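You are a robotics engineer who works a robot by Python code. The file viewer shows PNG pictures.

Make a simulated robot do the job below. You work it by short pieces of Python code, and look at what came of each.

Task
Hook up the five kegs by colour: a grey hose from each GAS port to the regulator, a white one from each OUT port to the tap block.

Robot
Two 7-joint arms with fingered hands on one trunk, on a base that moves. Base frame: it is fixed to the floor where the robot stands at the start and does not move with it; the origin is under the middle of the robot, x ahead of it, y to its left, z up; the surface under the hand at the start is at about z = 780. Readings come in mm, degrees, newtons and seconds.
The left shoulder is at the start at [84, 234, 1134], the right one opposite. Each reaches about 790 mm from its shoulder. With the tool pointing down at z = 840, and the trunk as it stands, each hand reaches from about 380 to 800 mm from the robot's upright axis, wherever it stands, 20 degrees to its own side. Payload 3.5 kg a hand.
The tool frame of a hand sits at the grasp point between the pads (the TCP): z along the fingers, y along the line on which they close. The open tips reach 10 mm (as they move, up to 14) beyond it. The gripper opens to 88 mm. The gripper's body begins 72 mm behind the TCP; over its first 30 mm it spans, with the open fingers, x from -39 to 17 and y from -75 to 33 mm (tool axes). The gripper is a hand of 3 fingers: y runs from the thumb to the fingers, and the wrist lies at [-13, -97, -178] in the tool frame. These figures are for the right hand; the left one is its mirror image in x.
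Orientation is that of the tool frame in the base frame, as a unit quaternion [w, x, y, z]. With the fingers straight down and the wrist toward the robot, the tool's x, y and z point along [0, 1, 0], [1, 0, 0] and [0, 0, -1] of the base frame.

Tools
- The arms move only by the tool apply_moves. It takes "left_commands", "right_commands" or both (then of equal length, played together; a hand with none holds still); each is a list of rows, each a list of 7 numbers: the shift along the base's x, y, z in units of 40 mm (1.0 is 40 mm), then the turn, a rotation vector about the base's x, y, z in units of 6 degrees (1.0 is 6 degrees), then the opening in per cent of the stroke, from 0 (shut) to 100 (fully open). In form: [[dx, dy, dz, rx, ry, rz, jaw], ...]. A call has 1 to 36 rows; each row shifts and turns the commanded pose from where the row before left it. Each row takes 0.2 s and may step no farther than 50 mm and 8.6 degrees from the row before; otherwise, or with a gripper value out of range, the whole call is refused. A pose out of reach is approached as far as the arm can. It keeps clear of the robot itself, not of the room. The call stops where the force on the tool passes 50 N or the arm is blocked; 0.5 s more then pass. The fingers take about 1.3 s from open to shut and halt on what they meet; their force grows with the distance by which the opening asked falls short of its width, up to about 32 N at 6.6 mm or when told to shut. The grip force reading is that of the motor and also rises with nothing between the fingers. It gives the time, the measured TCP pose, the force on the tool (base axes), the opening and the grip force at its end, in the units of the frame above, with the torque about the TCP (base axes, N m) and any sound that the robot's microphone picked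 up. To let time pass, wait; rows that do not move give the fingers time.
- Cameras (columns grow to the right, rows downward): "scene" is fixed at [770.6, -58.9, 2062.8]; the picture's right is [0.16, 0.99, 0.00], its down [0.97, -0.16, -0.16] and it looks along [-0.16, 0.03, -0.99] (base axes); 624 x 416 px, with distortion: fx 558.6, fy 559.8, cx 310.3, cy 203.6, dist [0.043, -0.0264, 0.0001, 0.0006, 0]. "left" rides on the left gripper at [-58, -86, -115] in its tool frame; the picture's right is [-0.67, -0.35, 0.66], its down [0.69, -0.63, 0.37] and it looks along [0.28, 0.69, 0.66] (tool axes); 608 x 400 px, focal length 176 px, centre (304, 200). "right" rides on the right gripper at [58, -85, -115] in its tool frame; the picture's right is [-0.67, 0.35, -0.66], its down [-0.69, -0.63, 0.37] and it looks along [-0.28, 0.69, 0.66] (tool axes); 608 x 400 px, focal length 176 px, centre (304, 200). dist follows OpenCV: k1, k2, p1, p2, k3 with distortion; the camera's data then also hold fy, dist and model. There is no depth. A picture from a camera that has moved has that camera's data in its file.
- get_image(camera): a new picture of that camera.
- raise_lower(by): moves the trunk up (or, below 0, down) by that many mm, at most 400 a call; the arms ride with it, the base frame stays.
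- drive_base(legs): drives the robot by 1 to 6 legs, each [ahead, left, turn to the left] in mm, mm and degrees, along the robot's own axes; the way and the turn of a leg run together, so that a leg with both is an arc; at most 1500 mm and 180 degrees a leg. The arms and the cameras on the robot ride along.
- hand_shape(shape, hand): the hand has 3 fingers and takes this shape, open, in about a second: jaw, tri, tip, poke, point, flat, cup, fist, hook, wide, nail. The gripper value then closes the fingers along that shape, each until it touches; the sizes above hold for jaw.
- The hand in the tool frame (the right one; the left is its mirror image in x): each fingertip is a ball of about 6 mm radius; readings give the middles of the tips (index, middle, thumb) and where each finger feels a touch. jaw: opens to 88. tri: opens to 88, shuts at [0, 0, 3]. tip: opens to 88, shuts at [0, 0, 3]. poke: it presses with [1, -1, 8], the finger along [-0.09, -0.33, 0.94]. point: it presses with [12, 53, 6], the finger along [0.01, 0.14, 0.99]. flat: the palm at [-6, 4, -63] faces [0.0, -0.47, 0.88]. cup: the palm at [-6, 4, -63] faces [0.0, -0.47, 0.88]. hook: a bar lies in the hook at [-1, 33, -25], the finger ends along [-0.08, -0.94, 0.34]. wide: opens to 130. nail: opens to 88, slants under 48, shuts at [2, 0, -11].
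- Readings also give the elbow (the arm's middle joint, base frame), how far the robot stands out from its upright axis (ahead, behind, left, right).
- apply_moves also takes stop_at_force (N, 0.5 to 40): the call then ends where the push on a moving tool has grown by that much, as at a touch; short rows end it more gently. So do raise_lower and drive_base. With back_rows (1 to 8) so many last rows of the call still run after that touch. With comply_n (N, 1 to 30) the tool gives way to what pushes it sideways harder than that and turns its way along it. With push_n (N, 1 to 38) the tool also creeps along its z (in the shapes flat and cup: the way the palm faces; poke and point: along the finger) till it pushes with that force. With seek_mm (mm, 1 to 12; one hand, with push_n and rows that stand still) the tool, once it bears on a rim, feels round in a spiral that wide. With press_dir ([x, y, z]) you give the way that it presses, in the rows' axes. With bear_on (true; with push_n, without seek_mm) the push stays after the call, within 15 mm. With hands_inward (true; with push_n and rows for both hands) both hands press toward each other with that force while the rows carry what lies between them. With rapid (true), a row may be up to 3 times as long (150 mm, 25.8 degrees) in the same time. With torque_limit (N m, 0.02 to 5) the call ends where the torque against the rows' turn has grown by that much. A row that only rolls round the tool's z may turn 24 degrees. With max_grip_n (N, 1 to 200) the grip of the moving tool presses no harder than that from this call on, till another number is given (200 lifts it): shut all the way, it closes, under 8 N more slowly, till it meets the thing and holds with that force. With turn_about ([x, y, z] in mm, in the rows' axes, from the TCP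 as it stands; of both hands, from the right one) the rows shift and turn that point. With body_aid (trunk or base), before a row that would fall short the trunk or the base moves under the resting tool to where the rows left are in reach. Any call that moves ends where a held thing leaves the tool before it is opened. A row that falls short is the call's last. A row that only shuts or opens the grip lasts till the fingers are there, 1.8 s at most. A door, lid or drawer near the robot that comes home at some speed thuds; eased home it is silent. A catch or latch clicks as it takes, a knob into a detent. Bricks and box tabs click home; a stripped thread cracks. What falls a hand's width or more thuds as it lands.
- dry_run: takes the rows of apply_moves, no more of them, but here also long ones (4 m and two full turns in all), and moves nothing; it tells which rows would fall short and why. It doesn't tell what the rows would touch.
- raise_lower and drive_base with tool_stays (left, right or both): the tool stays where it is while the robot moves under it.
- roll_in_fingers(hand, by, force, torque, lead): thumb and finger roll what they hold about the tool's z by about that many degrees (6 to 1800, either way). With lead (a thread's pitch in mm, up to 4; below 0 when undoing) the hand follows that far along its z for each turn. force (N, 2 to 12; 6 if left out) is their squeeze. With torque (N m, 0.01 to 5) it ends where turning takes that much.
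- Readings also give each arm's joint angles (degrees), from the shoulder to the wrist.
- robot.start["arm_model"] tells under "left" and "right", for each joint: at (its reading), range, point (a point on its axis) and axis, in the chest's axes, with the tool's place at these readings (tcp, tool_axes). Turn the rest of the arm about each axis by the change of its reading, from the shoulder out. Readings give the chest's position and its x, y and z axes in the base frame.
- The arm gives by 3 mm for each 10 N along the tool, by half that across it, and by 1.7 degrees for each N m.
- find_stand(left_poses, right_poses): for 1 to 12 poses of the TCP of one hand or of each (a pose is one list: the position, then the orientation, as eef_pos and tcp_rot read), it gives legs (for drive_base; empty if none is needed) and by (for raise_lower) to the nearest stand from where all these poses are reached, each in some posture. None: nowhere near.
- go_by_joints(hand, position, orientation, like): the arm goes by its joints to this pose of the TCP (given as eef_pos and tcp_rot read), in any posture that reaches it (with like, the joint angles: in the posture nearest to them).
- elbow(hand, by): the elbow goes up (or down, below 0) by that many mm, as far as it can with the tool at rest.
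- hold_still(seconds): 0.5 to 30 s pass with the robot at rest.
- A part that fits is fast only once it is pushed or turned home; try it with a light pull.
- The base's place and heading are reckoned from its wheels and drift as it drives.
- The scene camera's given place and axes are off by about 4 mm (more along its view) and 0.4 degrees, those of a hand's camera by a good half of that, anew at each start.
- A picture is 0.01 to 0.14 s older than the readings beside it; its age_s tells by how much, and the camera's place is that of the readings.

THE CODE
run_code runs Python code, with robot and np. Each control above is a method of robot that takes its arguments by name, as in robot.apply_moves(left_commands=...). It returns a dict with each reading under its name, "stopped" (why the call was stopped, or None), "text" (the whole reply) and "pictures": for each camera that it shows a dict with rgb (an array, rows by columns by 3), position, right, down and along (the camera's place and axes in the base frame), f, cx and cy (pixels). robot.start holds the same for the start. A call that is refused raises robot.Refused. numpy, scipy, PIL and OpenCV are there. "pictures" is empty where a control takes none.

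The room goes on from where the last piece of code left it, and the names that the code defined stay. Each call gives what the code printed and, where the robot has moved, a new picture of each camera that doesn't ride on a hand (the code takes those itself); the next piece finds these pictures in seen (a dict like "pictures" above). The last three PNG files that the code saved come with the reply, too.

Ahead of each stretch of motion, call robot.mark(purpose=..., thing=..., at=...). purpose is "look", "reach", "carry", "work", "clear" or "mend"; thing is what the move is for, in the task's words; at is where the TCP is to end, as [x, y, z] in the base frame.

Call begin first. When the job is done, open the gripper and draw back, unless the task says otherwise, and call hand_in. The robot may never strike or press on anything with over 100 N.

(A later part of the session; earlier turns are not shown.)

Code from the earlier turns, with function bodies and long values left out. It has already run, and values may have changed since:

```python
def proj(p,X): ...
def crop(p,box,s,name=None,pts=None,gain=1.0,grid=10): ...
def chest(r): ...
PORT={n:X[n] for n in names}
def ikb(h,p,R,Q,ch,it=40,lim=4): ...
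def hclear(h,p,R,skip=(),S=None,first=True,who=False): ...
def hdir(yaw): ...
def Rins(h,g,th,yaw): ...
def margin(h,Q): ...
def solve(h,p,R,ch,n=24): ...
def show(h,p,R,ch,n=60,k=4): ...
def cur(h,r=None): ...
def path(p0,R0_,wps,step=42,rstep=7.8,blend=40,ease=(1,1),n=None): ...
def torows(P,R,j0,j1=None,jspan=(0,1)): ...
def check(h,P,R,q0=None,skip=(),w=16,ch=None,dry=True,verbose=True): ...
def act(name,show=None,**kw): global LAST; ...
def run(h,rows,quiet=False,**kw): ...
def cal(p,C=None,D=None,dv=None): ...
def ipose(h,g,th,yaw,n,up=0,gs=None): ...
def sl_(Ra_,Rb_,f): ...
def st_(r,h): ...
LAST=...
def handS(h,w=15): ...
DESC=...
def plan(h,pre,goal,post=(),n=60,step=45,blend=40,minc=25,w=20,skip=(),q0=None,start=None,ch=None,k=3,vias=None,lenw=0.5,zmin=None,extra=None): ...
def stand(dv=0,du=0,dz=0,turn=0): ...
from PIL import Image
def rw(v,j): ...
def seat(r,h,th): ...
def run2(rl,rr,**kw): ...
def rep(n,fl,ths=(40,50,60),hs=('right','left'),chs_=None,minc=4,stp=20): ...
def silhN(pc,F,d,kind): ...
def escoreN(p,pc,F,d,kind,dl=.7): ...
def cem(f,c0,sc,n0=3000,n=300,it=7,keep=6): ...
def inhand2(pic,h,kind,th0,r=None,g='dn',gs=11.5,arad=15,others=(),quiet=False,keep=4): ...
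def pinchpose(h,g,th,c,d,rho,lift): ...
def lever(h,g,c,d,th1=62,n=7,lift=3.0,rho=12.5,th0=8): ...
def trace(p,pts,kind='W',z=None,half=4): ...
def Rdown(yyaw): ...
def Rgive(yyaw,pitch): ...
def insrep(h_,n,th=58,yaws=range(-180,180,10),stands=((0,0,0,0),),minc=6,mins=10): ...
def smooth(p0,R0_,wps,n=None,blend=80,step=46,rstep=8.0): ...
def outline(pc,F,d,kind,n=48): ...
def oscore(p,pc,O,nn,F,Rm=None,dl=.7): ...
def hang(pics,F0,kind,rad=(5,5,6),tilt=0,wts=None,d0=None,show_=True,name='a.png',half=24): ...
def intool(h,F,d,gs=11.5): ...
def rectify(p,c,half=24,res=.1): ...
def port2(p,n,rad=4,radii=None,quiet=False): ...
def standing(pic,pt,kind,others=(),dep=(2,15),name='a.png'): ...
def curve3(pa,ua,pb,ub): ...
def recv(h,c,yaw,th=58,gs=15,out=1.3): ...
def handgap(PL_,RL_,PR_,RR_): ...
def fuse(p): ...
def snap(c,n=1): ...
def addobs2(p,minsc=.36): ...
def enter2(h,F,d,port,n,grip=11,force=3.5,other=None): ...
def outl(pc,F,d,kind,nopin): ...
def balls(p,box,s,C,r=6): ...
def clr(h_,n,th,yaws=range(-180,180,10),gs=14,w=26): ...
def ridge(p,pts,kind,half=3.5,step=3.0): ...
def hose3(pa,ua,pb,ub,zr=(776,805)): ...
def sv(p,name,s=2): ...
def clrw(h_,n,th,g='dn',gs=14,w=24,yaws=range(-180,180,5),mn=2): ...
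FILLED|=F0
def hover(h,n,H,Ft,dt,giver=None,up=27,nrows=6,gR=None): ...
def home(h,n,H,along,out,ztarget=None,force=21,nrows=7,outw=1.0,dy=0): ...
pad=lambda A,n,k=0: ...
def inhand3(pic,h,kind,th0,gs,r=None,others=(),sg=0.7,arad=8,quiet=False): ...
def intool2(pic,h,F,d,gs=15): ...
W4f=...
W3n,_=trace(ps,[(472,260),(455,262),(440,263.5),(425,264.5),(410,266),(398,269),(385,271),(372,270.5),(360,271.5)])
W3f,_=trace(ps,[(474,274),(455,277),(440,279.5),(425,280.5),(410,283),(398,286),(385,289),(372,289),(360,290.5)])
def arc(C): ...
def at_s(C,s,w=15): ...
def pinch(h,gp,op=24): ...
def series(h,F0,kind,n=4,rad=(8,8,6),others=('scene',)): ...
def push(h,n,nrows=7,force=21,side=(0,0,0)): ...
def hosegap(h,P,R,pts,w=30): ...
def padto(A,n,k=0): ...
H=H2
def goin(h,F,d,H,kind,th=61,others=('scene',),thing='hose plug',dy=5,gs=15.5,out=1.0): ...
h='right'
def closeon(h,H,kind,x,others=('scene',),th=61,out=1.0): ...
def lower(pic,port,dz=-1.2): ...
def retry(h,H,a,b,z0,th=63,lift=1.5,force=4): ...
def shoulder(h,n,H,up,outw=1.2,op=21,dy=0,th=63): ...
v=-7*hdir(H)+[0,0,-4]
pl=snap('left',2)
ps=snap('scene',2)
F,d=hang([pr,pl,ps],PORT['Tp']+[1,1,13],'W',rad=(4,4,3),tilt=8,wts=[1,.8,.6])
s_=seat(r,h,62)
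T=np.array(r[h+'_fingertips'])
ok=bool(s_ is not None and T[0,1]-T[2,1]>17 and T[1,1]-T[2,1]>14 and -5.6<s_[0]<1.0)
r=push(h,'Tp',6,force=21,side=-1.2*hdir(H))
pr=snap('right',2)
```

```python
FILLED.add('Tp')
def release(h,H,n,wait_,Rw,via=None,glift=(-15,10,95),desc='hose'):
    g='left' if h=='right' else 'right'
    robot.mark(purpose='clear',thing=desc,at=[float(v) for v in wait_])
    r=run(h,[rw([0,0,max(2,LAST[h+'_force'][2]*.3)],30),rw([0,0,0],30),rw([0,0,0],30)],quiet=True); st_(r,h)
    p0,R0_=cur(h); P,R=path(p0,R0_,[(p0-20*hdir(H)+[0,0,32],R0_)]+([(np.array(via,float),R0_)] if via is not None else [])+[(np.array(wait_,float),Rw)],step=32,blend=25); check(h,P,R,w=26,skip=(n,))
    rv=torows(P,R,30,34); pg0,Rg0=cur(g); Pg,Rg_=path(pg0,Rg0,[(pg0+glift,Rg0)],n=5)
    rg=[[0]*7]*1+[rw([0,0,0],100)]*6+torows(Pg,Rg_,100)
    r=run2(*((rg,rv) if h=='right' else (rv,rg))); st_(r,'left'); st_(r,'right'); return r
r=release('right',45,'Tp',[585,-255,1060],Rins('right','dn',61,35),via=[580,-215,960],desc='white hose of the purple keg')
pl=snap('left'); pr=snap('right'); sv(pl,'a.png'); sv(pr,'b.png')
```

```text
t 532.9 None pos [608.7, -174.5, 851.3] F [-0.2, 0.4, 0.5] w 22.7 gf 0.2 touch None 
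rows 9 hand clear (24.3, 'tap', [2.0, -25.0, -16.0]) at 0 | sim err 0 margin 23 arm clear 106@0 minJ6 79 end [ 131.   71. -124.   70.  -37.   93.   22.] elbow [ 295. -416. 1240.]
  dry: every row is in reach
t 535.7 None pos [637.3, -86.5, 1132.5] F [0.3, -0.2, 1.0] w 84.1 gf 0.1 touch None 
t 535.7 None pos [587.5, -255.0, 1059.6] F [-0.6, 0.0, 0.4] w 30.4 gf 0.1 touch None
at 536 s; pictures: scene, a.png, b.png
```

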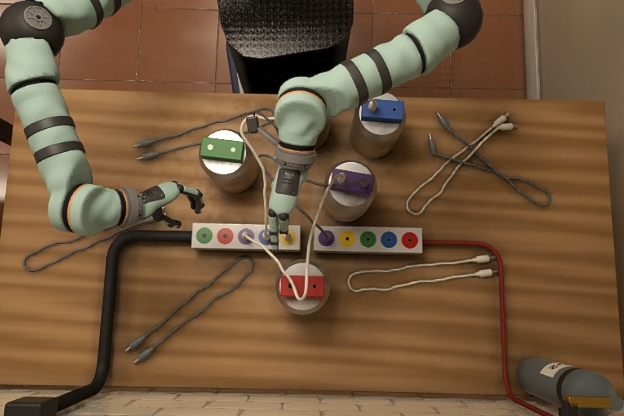

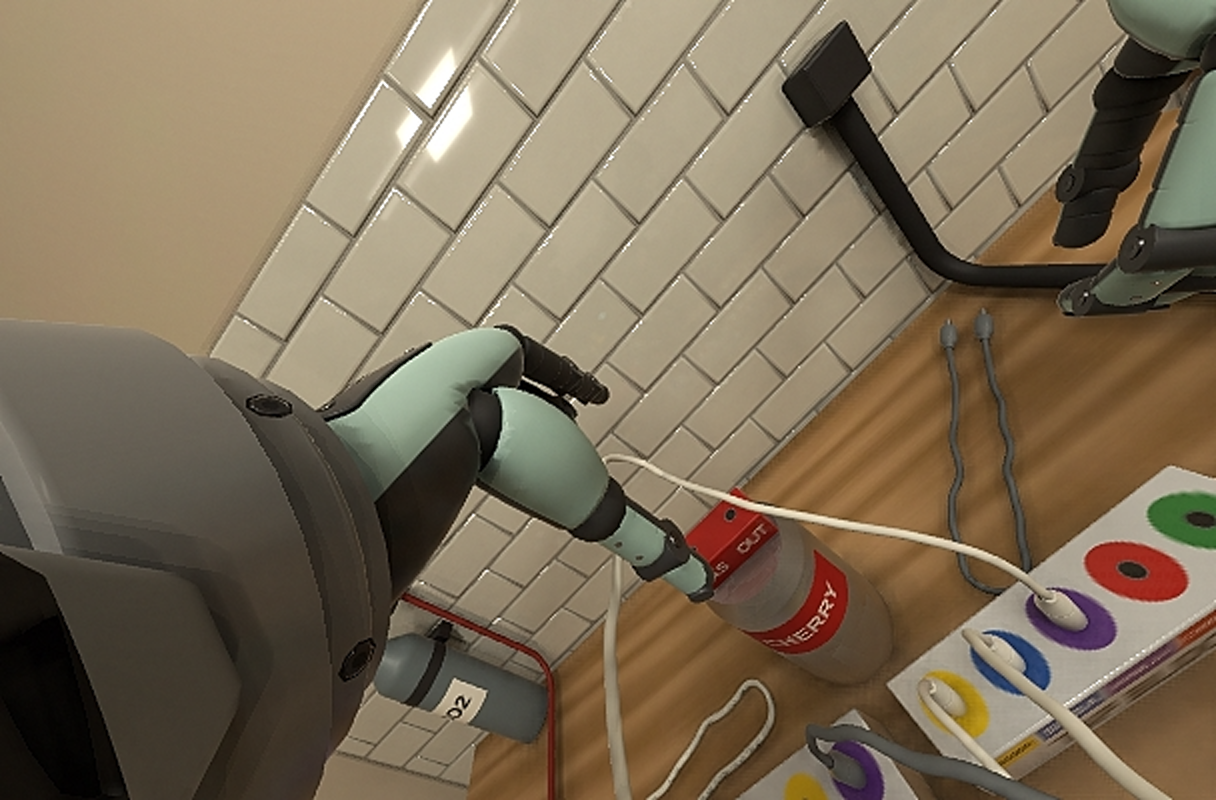

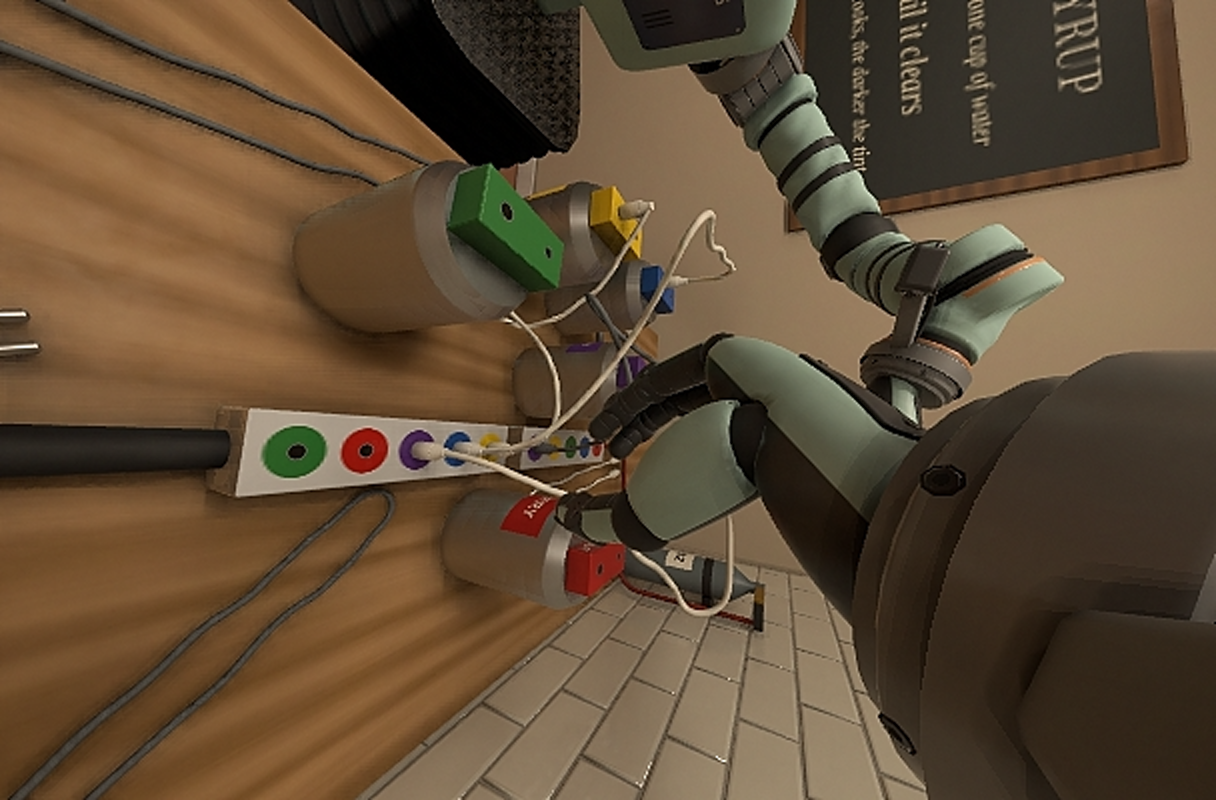

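```python
ps=snap('scene',2); a=crop(ps,(225,160,385,320),6,gain=1.1); Image.fromarray(a).save('a.png'); crop(pl,(280,200,560,400),4,'b.png',gain=1.2); crop(pr,(200,200,400,320),5,'c.png',gain=1.3)
```

```text
at 536 s; pictures: a.png, b.png, c.png
```

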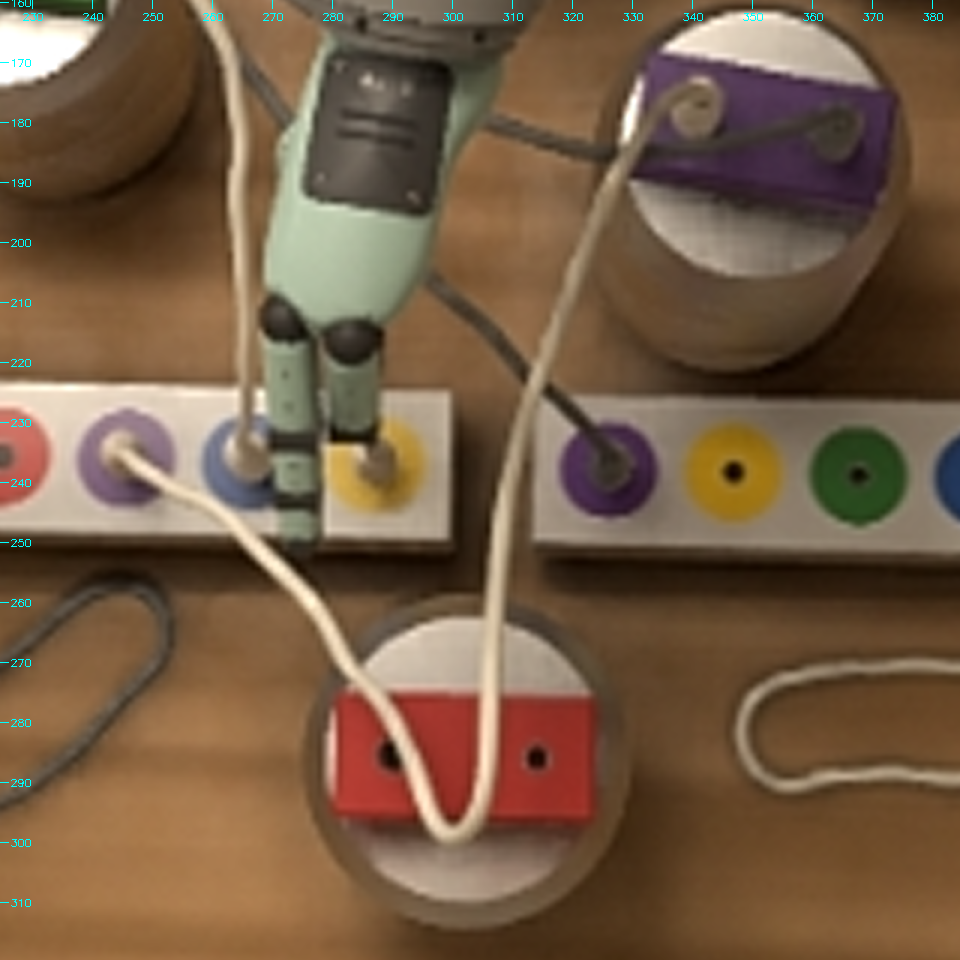

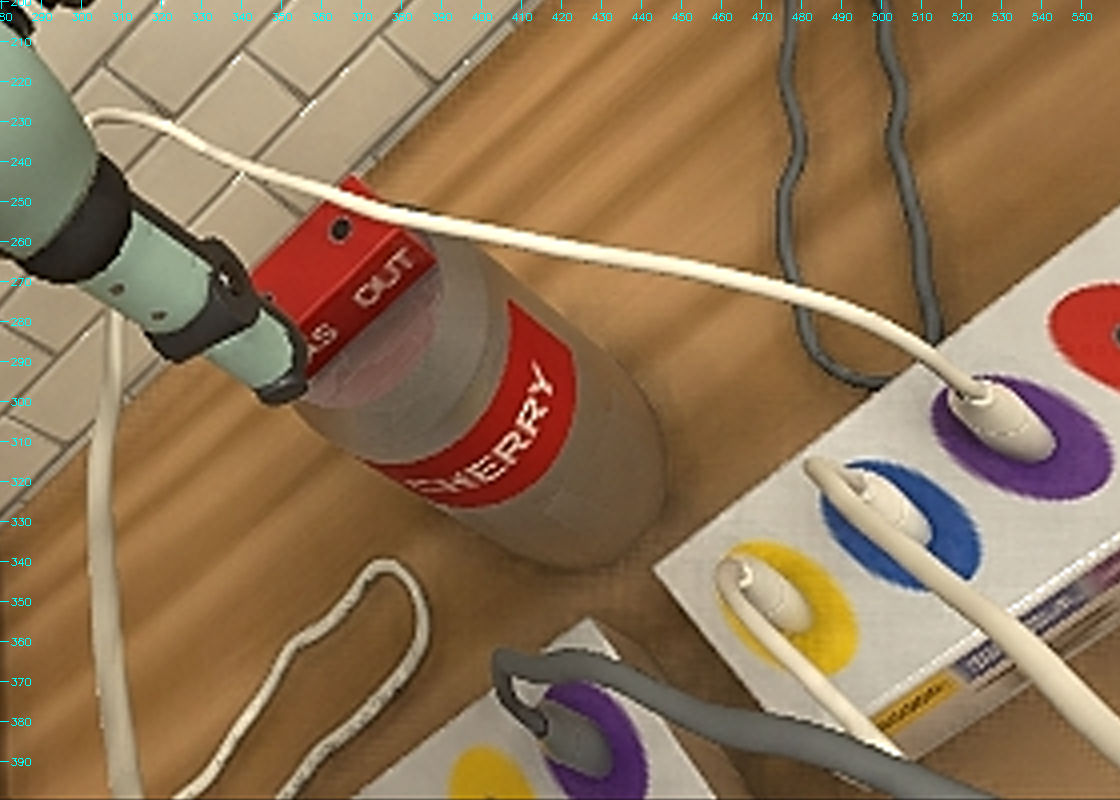

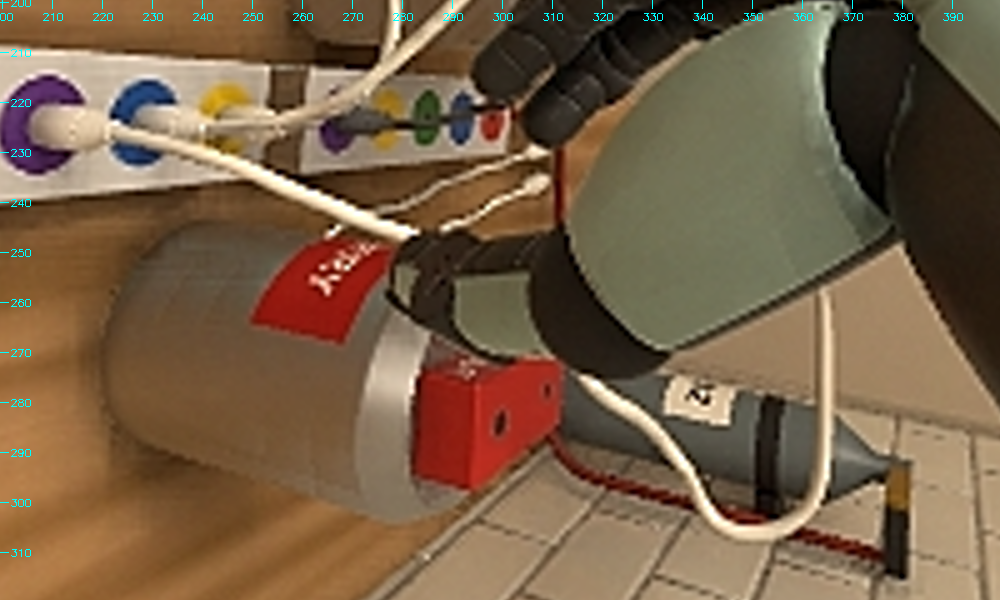

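```python
uaA=[(245,235),(254,241),(262,246),(268,252),(277,261),(282,271),(290,280),(294,289),(298,297),(301,299)]
uaB=[(301,299),(305,292),(306,275),(307,255),(311,235),(317,213),(323,196),(332,181),(341,174)]
A_=curve3(ps,uaA,pr,[(222,226),(240,230),(255,237),(270,243),(282,247),(316,276),(328,283),(336,292),(342,302),(350,307)]); B_=curve3(ps,uaB,pr,[(358,305),(363,298),(365,280),(364,260)]); C_=curve3(ps,uaB,pl,[(308,280),(307,300),(304,320),(306,350),(311,395)])
W5c=np.r_[A_,B_,C_]; print(W5c.round().astype(int).tolist())
for n in ('rO','Tr','gO','Tg'):
    print(n); insrep('right',n,62,stands=[(0,0,-36,0),(0,0,10,0)])
```

```text
[[614, -172, 861, 0], [619, -169, 901, 0], [632, -156, 922, 0], [643, -144, 945, 0], [650, -139, 965, 0], [710, -101, 1012, 0], [722, -93, 1032, 0], [741, -84, 1044, 0], [761, -78, 1054, 0], [770, -74, 1067, 1], [765, -70, 1081, 0], [753, -63, 1089, 0], [722, -56, 1091, 0], [688, -47, 1088, 0], [663, -38, 1089, 0], [643, -29, 1091, 0], [626, -21, 1094, 0], [609, -11, 1090, 0], [590, 1, 1082, 0]]
rO
(0, 0, -36, 0) -90(c19 s20) -80(c19 s30) -70(c19 s29) -60(c19 s30) -50(c19 s30) -40(c18 s30) -30(c18 s30) -20(c19 s30) -10(c19 s30) 0(c19 s30) 10(c19 s19)
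(0, 0, 10, 0) -80(c19 s25) -70(c19 s30) -60(c19 s30) -50(c19 s30) -40(c18 s30) -30(c18 s30) -20(c19 s30) -10(c19 s30) 0(c19 s23)
Tr
(0, 0, -36, 0) 20(c9 s30) 30(c15 s30) 40(c18 s30) 50(c18 s30) 60(c18 s30) 70(c18 s25)
(0, 0, 10, 0) 20(c9 s30) 30(c15 s30) 40(c18 s30) 50(c18 s30)
gO
(0, 0, -36, 0) -180(c18 s25) -170(c18 s26) -160(c18 s24) -150(c18 s29) -140(c18 s29) -130(c18 s15) -120(c18 s22) -110(c19 s16) -100(c19 s12) 0(c19 s18) 10(c19 s17) 20(c19 s22) 30(c19 s26) 40(c19 s30) 50(c18 s30) 60(c18 s30) 70(c19 s30) 80(c19 s30) 90(c19 s30) 110(c19 s30) 120(c19 s23) 130(c18 s17) 140(c18 s22) 150(c18 s17) 160(c18 s23)
(0, 0, 10, 0) -180(c18 s25) -170(c18 s30) -160(c18 s13) -150(c18 s17) -140(c18 s12) -130(c18 s29) -120(c18 s24) -110(c19 s19) -100(c19 s15) -90(c19 s10) 0(c19 s15) 10(c19 s19) 20(c19 s24) 30(c19 s29) 40(c19 s30) 50(c18 s30) 60(c18 s30) 70(c19 s30) 80(c19 s30) 90(c19 s30) 100(c19 s30) 110(c19 s11) 120(c19 s25) 130(c18 s15) 140(c18 s24) 150(c18 s23) 160(c18 s22) 170(c18 s21)
Tg
(0, 0, -36, 0) -180(c18 s20) -170(c18 s21) -160(c18 s25) -150(c18 s27) -140(c18 s14) -130(c18 s20) -110(c18 s11) -40(c9 s17) -30(c18 s27) -20(c18 s30) -10(c18 s30) 0(c18 s30) 10(c18 s30) 20(c18 s30) 30(c18 s30) 40(c18 s30) 50(c18 s30) 60(c18 s30) 70(c18 s25)
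(0, 0, 10, 0) -160(c18 s26) -150(c18 s23) -140(c18 s26) -130(c18 s20) -120(c18 s13) -110(c18 s11) -40(c9 s17) -30(c18 s27) -20(c18 s30) -10(c18 s30) 0(c18 s30) 10(c18 s30) 20(c18 s30) 30(c18 s30) 40(c18 s30) 50(c18 s30)
at 536 s; pictures: none, as the robot has not moved
```

```python
ch3=stand(-130,15,-36,0); print(ch3[0])
for Hh in (5,15,25):
    print('rO',Hh,end=' '); show('right',*ipose('right','dn',62,Hh,'rO',gs=15),ch3,k=2)
for nm,p in (('recv',[732,-125,1371]),('ins',[757,-66,1335])):
    for psi,pit in ((-25,55),(-25,70),(-35,62)):
        print(nm,psi,pit,end=' '); show('left',np.array(p,float),Rgive(psi,pit),ch3,k=2)
print('ph2',end=' '); show('left',np.array([515,-235,1100.]),Rgive(-80,25),ch3,k=3)
for nm,C in (('W4f',W4f),('W3n',W3n)):
    for s in (185,):
        p,yw=at_s(C,s); psi=yw-90; print(nm,p.round(),round(psi))
        for dp in (0,-12): show('left',np.array([p[0],p[1],776.]),Rdown(psi+dp),ch3,k=2); print('  hand',hclear('left',np.array([p[0],p[1],776.]),Rdown(psi+dp),first=False,who=True,skip=('table',)))
for h_ in ('left','right'):
    p0,R0_=cur(h_); Q,e,PJ=ikb(h_,p0,R0_,np.array(LAST[h_+'_joint angles'],float)[None],ch3); print(h_,LAST[h_+'_joint angles'],Q.round(),e.round(1),margin(h_,Q).round(),PJ[0,3].round())
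```

```text
[  30.1 -130.5 1084.9]
rO 5   none
rO 15   none
rO 25   none
recv -25 55    [120.  31. -42.  45.  64. -46.  33.] score 30 elbow [ 367.  103. 1220.]
   [121.   0.  45.  45.  12. -62.  -3.] score 21 elbow [ 356.  -13. 1187.]
recv -25 70    [114.  37. -50.  58.  34. -30.  61.] score 30 elbow [ 374.  138. 1193.]
   [107.  27. -25.  58.  35. -37.  38.] score 30 elbow [ 387.  107. 1152.]
recv -35 62    [125.  40. -70.  47.  96. -19.  15.] score 30 elbow [ 355.  137. 1240.]
   [ 140.   40. -112.   47.   13.    6.  119.] score 30 elbow [ 325.  123. 1291.]
ins -25 55    [108.  26. -10.  48.  53. -54.  16.] score 30 elbow [ 386.  106. 1160.]
   [109.  13.  21.  48.  35. -62.   2.] score 30 elbow [ 384.   52. 1149.]
ins -25 70    [105.  40. -42.  60.  39. -25.  46.] score 30 elbow [ 379.  169. 1155.]
   [118.  48. -75.  60.  17. -17.  92.] score 30 elbow [ 357.  185. 1214.]
ins -35 62    [106.  33. -21.  46.  80. -39.  -3.] score 30 elbow [ 384.  137. 1157.]
   [128.  46. -95.  47. -11.  10. 125.] score 30 elbow [ 344.  166. 1250.]
ph2    [112.  45. -73.  88. 134. -42.  -9.] score 30 elbow [ 369.  181. 1182.]
   [ 130.   46. -100.   88.  -23.   29.  124.] score 30 elbow [ 341.  165. 1256.]
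   [119.  47. -84.  89. -52.  35. 143.] score 29 elbow [ 359.  178. 1213.]
W4f [556. 295. 784.] 47
   [  76.   78.  -86.   96. -153.   75.  -99.] score 6 elbow [ 257.  355. 1086.]
   [ 100.   75. -120.   96.   70.  -62.  129.] score 6 elbow [ 285.  329. 1141.]
  hand (7.9, 'kegb', [13.0, -97.0, -178.0])
   [  65.   80.  -73.   97. -154.   69. -111.] score 10 elbow [ 235.  369. 1070.]
   [  89.   80. -106.   98.   63.  -57.  114.] score 10 elbow [ 260.  352. 1122.]
  hand (16.1, 'kegb', [13.0, -97.0, -178.0])
W3n [737. 136. 784.] -1
   [  93.   40. -106.   41.  -88.   35. -164.] score 1 elbow [ 377.  191. 1062.]
   [  97.   39. -119.   41.  122.  -30.   30.] score 0 elbow [ 381.  181. 1074.]
  hand (1.3, 'reg', [-6.0, -24.0, -62.0])
   [  91.   40. -103.   35.  129.  -35.    4.] score 2 elbow [ 376.  191. 1052.]
   [  93.   39. -112.   35.  138.  -33.    0.] score 1 elbow [ 378.  186. 1059.]
  hand (-0.0, 'reg', [-6.0, -24.0, -62.0])
left [127.2, 35.0, -82.0, 79.3, 82.4, -70.9, 86.9] [[120.  55. -81.  93.  82. -64.  78.]] [0.] [50.] [ 339.  218. 1225.]
right [133.0, 71.5, -125.3, 70.3, -35.5, 92.5, 21.8] [[ 132.   58. -121.   73.  -26.   76.   36.]] [0.] [26.] [ 317. -487. 1256.]
at 536 s; pictures: none, as the robot has not moved
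```

```python
def sc_(h,p,R,ch,n=20):
    s=solve(h,np.array(p,float),R,ch,n); return None if s is None else '%d/j4=%d'%(round(s[1][0]),round(s[0][0][3]))
for du in (0,25):
  for dz in (-36,-70):
    for dv in (0,-40,-80):
        c=stand(dv,du,dz,0)
        print((dv,du,dz),'R',[sc_('right',*ipose('right','dn',62,Hh,'rO',gs=15),c) for Hh in (0,10,20)],'L',[sc_('left',p,Rgive(-28,72),c) for p in ([715,-135,1371],[750,-75,1335])],'W3',sc_('left',[737,138,776],Rgive(-1,-9),c))
```

```text
(0, 0, -36) R ['30/j4=40', '18/j4=20', None] L ['30/j4=43', '30/j4=49'] W3 -4/j4=13
(-40, 0, -36) R ['27/j4=29', None, None] L ['30/j4=49', '30/j4=53'] W3 None
(-80, 0, -36) R [None, None, None] L ['30/j4=54', '30/j4=54'] W3 None
(0, 0, -70) R ['30/j4=47', '30/j4=33', None] L ['28/j4=40', '30/j4=48'] W3 15/j4=41
(-40, 0, -70) R ['30/j4=38', '10/j4=12', None] L ['30/j4=47', '30/j4=51'] W3 10/j4=39
(-80, 0, -70) R ['18/j4=20', None, None] L ['30/j4=52', '30/j4=54'] W3 5/j4=33
(0, 25, -36) R ['30/j4=55', '30/j4=45', '27/j4=29'] L ['30/j4=56', '30/j4=61'] W3 20/j4=44
(-40, 25, -36) R ['30/j4=48', '30/j4=36', None] L ['30/j4=61', '30/j4=63'] W3 11/j4=42
(-80, 25, -36) R ['30/j4=37', '15/j4=17', None] L ['30/j4=65', '30/j4=65'] W3 4/j4=37
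(0, 25, -70) R ['30/j4=59', '30/j4=51', '30/j4=38'] L ['30/j4=53', '30/j4=59'] W3 23/j4=56
(-40, 25, -70) R ['30/j4=53', '30/j4=43', '25/j4=27'] L ['30/j4=58', '30/j4=63'] W3 20/j4=54
(-80, 25, -70) R ['30/j4=44', '30/j4=32', None] L ['30/j4=63', '30/j4=64'] W3 17/j4=51
at 536 s; pictures: none, as the robot has not moved
```

```python
ch4=stand(0,0,-72,0); h='left'; print(chest(LAST)[0],ch4[0])
pin,yw=at_s(W3n,186,w=20); psi=yw-90; print(pin,psi)
for pit in (-6,-9,-12):
    Rp_=Rgive(psi,pit); gp=pin+[0,0,0]-Rp_@np.array([-1.8,0,-8]); print(pit,gp.round(1),hclear(h,gp,Rp_,S=handS(h,22),first=False,who=True,skip=('table',)),sc_(h,gp,Rp_,ch4))
Rp_=Rgive(psi,-9); gp=pin-Rp_@np.array([-1.8,0,-8]); pre_=gp+[0,0,32]
p0,R0_=cur(h); q1=ikb(h,p0,R0_,np.array(LAST[h+'_joint angles'],float)[None],ch4)[0][0]
P,R=plan(h,[(p0+[5,15,45],R0_),(np.array([680,70,1160.]),R0_)],[(pre_+[-3,5,110],Rp_),(pre_,Rp_)],[(gp,Rp_)],n=40,minc=30,k=3,zmin=1000,q0=q1,ch=ch4)
print(P.round().astype(int).tolist()); check(h,P,R,w=40,q0=q1,ch=ch4,dry=False); print(hosegap(h,P,R,W5c[:,:3],w=80))
```

```text
[  43.1   -2.4 1078.2] [  53.5    0.  1048.9]
[736.8 134.8 783.6] -1.810819276537714
-6 [736.  136.7 775.6] (5.0, 'reg', [-5.0, -24.0, -47.0]) 15/j4=48
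-9 [735.6 136.7 775.7] (5.7, 'reg', [-2.0, -23.0, -16.0]) 15/j4=43
-12 [735.2 136.7 775.8] (6.4, 'reg', [-2.0, -23.0, -16.0]) 12/j4=35
  cand 5 score 5 rows 14 margin 39/41 arm 22 viol 1 dq 9 j6 62 err 0 [100, 34, -87, 46, 101, -65, 54]
  cand 7 score 5 rows 14 margin 39/41 arm 21 viol 1 dq 11 j6 62 err 0 [100, 34, -87, 46, 101, -65, 54]
  cand 37 score 5 rows 14 margin 39/41 arm 21 viol 1 dq 7 j6 62 err 0 [100, 34, -87, 46, 101, -65, 54]
[[637, -86, 1132], [639, -81, 1149], [646, -56, 1171], [658, -13, 1170], [669, 30, 1165], [680, 67, 1146], [684, 83, 1105], [688, 93, 1062], [693, 104, 1019], [705, 118, 979], [721, 131, 943], [732, 140, 901], [734, 139, 857], [735, 137, 823], [736, 137, 808]]
rows 14 hand clear (-0.4, 'reg', [-2.0, -30.0, -16.0]) at 14 | sim err 0 margin 37 arm clear 39@13 minJ6 65 end [100.  34. -87.  46. 101. -65.  54.] elbow [ 413.  275. 1046.]
[ 53  55  54  50  70  94  97  90  71  63  75  99 125 136 142]
at 536 s; pictures: none, as the robot has not moved
```

```python
pin,yw=at_s(W3n,198,w=18); psi=yw-90; Rp_=Rgive(psi,-7); gp=pin-Rp_@np.array([-1.8,-1.5,-8]); pre_=gp+[4,0,34]; print(pin,psi,gp)
robot.mark(purpose='reach',thing='white hose for the red keg',at=[float(v) for v in gp])
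r=act('raise_lower',by=-30,tool_stays='both'); print(r['stopped'],r['chest position'])
p0,R0_=cur(h)
P,R=path(p0,R0_,[(p0+[5,15,45],R0_),(np.array([680,60,1160.]),sl_(R0_,Rp_,.3)),(np.array([730,125,960.]),Rp_),(pre_,Rp_)],step=42,blend=50); Q,t=check(h,P,R,w=19); print(hosegap(h,P,R,W5c[:,:3],w=80), hclear(h,gp,Rp_,S=handS(h,17),first=False,who=True,skip=('table',)))
if 'every row' in t:
    r=run(h,torows(P,R,100,19,(0.05,0.6)),quiet=True); st_(r,h)
    pl=snap('left',2); crop(pl,(220,130,440,330),5,'a.png',pts=proj(cal(pl),np.concatenate([W3n,W3f,pin[None]])),gain=1.4)
```

```text
[736.6 122.8 783.6] -4.947732373399319 [737.3 124.6 775.5]
None [54.2, -0.4, 1049.1]
rows 15 hand clear (13.7, 'reg', [-2.0, -22.0, -16.0]) at 15 | sim err 0 margin 37 arm clear 34@14 minJ6 63 end [100.  33. -85.  45.  99. -63.  51.] elbow [ 414.  270. 1043.]
  dry: every row is in reach
[ 53  55  52  51  63  81  93  99  78  66  66  77  95 119 130 136] (9.5, 'reg', [-5.0, -23.0, -47.0])
t 541.0 None pos [742.2, 125.0, 808.0] F [0.4, -0.2, 0.2] w 17.7 gf 0.0 touch None
at 541 s; pictures: scene, a.png
```

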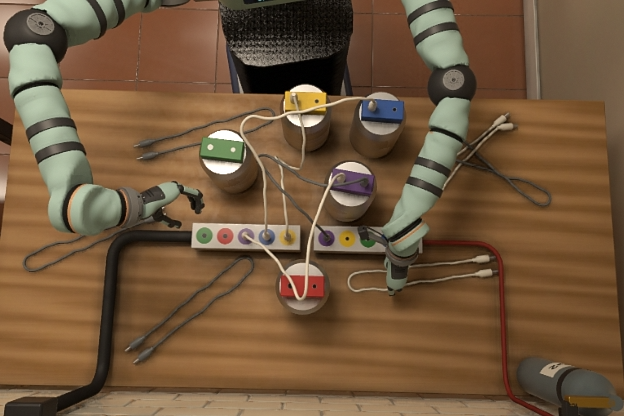

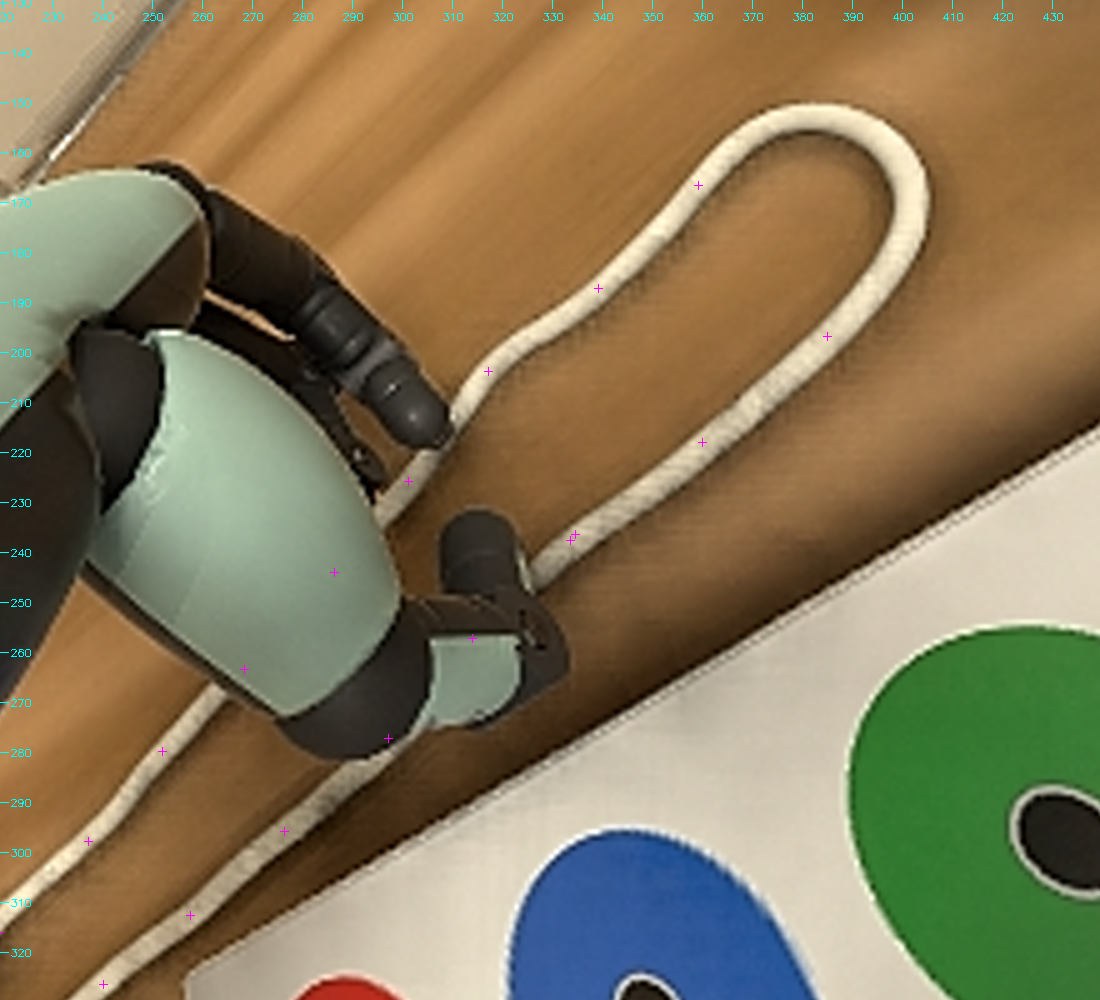

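```python
r=pinch('left',gp,op=19)
pl=snap('left'); crop(pl,(250,170,380,300),6,'a.png',gain=1.5)
```

```text
t 542.6 stopped in row 2 (left hand): the force on the tool changed by as much as was asked; the commanded pose now lies on the row's line, as far along as the tool got pos [738.2, 122.8, 785.3] F [2.7, 0.0, 0.1] w 17.7 gf 0.1 touch [None, None, [3.1, -45.8, -39.8]] 
t 544.1 None pos [736.8, 123.8, 782.7] F [-0.2, 0.7, -0.3] w 0.1 gf 12.5 touch None 
[[-2.9, 2.0, -9.6], [7.0, -2.7, -40.4], [-2.3, -5.3, -10.8]]
at 544 s; pictures: scene, a.png
```

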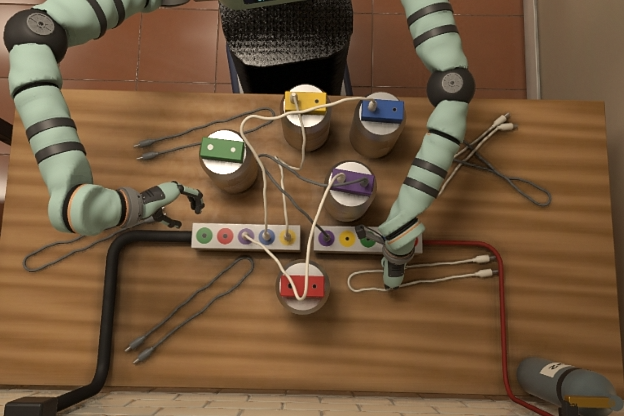

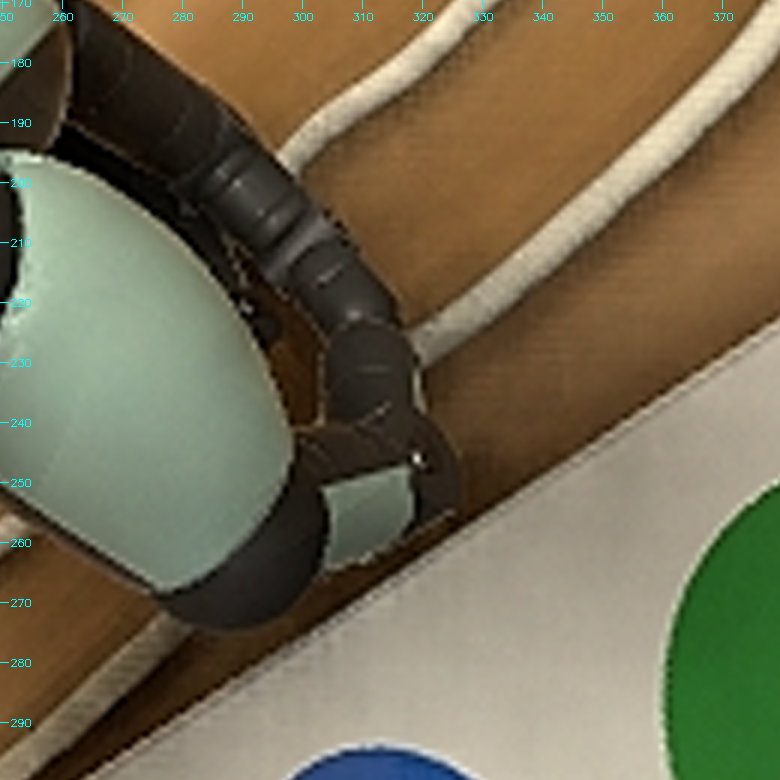

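```python
pin,yw=at_s(W3f,192,w=16); psi=yw-90; Rp_=Rgive(psi,7); gp=pin-Rp_@np.array([-1.8,-0.5,-8]); pre_=gp+[0,0,20]; print(pin,psi,gp, sc_(h,gp,Rp_,chest(LAST)))
p0,R0_=cur(h); P,R=path(p0,R0_,[(p0+[8,0,16],R0_),(pre_,Rp_)],step=16,blend=10); Pq,Rq=path(pre_,Rp_,[(gp,Rp_)]); Q,t=check(h,np.r_[P,Pq[1:]],np.r_[R,Rq[1:]],w=22)
if 'every row' in t:
    robot.mark(purpose='mend',thing='white hose for the red keg, far leg',at=[float(v) for v in gp])
    rows=torows(P,R,0,24); 
    for i,x in enumerate(rows): x[6]=0 if i==0 else 24
    r=run(h,rows,quiet=True); st_(r,h)
    pl=snap('left',2); crop(pl,(220,130,440,330),5,'a.png',pts=proj(cal(pl),np.concatenate([W3n,W3f,pin[None]])),gain=1.4)
```

```text
[775.4 126.3 783.6] 4.161428351212024 [776.8 128.2 775.7] 7/j4=45
rows 6 hand clear (-1.9, 'table', [-2.0, -23.0, -16.0]) at 6 | sim err 0 margin 41 arm clear 8@5 minJ6 50 end [ 97.  31. -91.  45.  74. -50.  73.] elbow [ 414.  262. 1020.]
  dry: every row is in reach
t 545.6 None pos [777.9, 128.5, 796.3] F [-0.5, 0.3, 0.1] w 19.5 gf 0.0 touch None
at 546 s; pictures: scene, a.png
```

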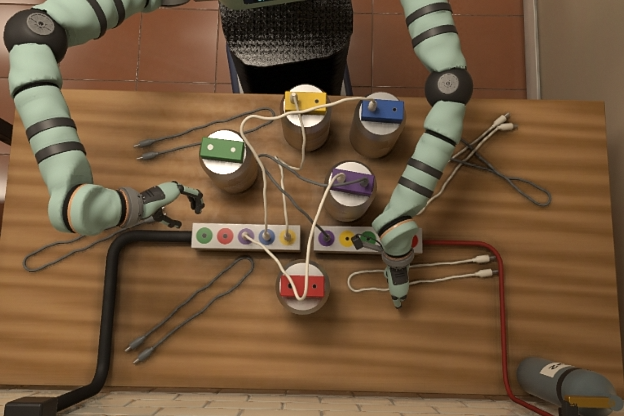

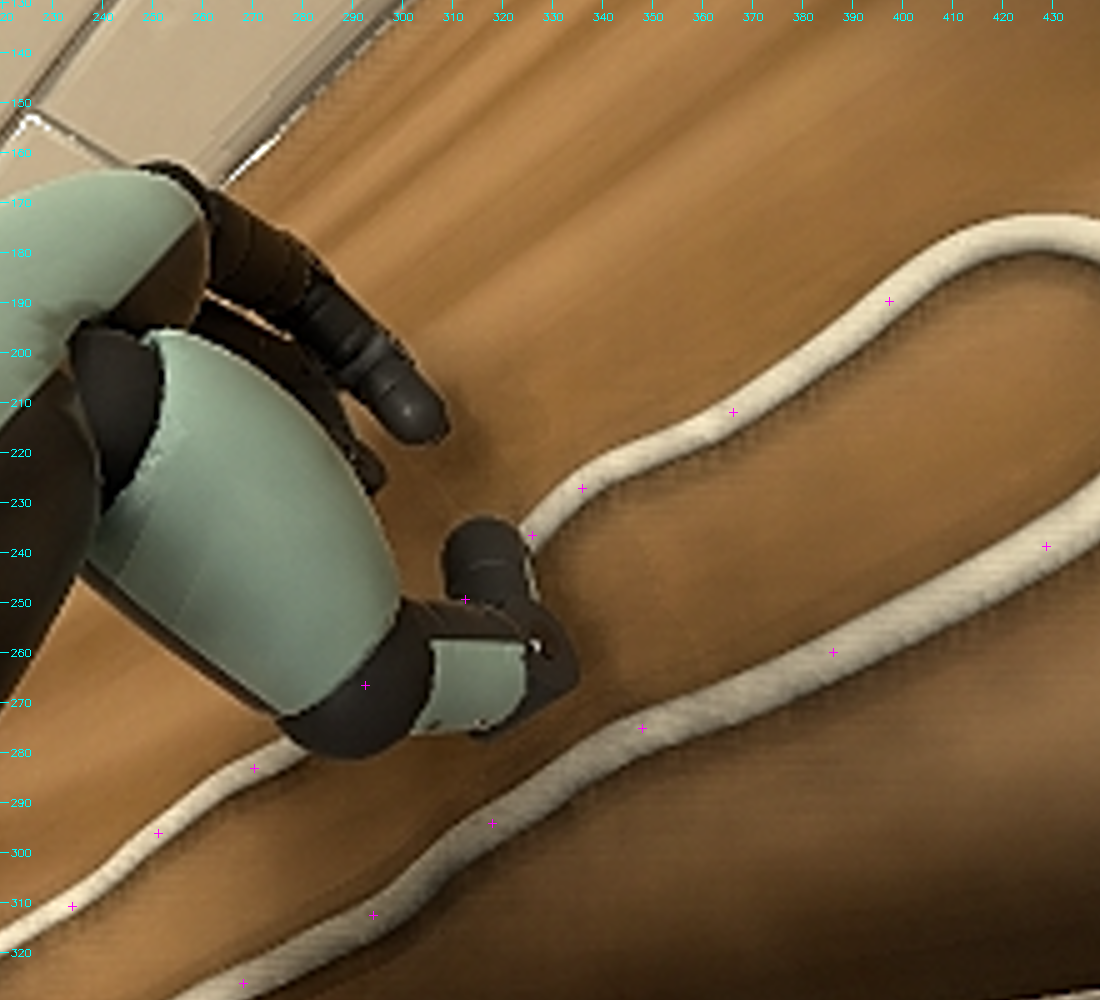

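```python
def pinch(h,gp,op=24):
    p0=cur(h)[0]; v=gp+[0,0,9]-p0
    r=run(h,[rw(v*.55,op),rw(v*.45,op)] if v[2]<-15 else [rw(v,op)],quiet=True)
    r=run(h,[rw([0,0,-3],op)]*5,quiet=True,stop_at_force=2.5); st_(r,h)
    if not r['stopped'] or r[h+'_eef_pos'][2]>779: print('no table contact'); return r
    r=run(h,[rw([0,0,0],0)],quiet=True,push_n=3,max_grip_n=12); st_(r,h); print(r[h+'_fingertips']); return r
r=pinch('left',gp,op=24)
pl=snap('left'); crop(pl,(250,170,380,300),6,'a.png',gain=1.5)
```

```text
t 547.4 stopped in row 4 (left hand): the force on the tool changed by as much as was asked; the commanded pose now lies on the row's line, as far along as the tool got pos [777.1, 128.1, 778.9] F [1.1, -1.1, 2.7] w 20.4 gf 0.1 touch None 
t 549.5 None pos [776.8, 128.3, 778.8] F [0.4, 1.0, 2.7] w 0.0 gf 12.1 touch None 
[[-4.2, 1.7, -11.3], [7.4, -3.0, -44.8], [-1.8, -11.0, -11.5]]
at 550 s; pictures: scene, a.png
```

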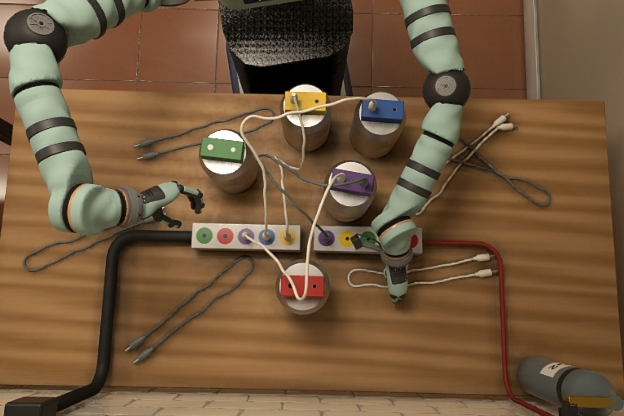

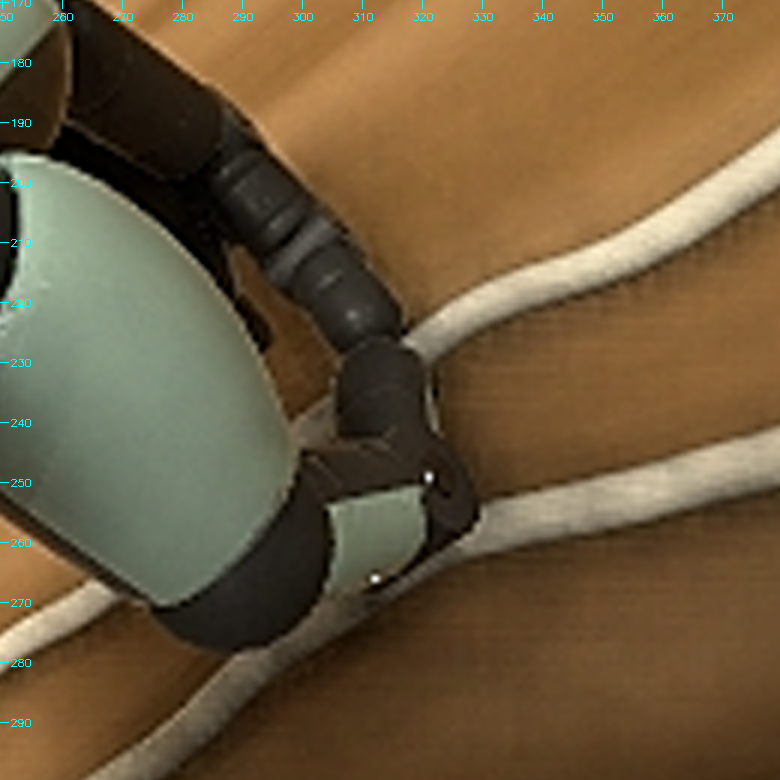

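```python
r=act('hold_still',seconds=0.6); print(r['left_force'],r['left_ft_torque'],r.get('left_touch'),r['left_elbow'],r['left_joint angles'])
ps=snap('scene',2); pr=snap('right',2); pl=snap('left',2)
crop(ps,(320,170,450,320),6,'a.png',gain=1.3); sv(pl,'b.png'); sv(pr,'c.png')
p0,R0_=cur('left'); print(hclear('left',p0,R0_,S=handS('left',5),first=False,who=True,skip=('table',)))
```

```text
[0.0, 0.4, 2.5] [0.0, 0.03, -0.01] None [413.6, 272.7, 1023.8] [97.1, 32.3, -89.7, 48.7, 72.7, -51.5, 75.1]
(25.2, 'kegp', [13.0, -97.0, -178.0])
at 550 s; pictures: scene, a.png, b.png, c.png
```

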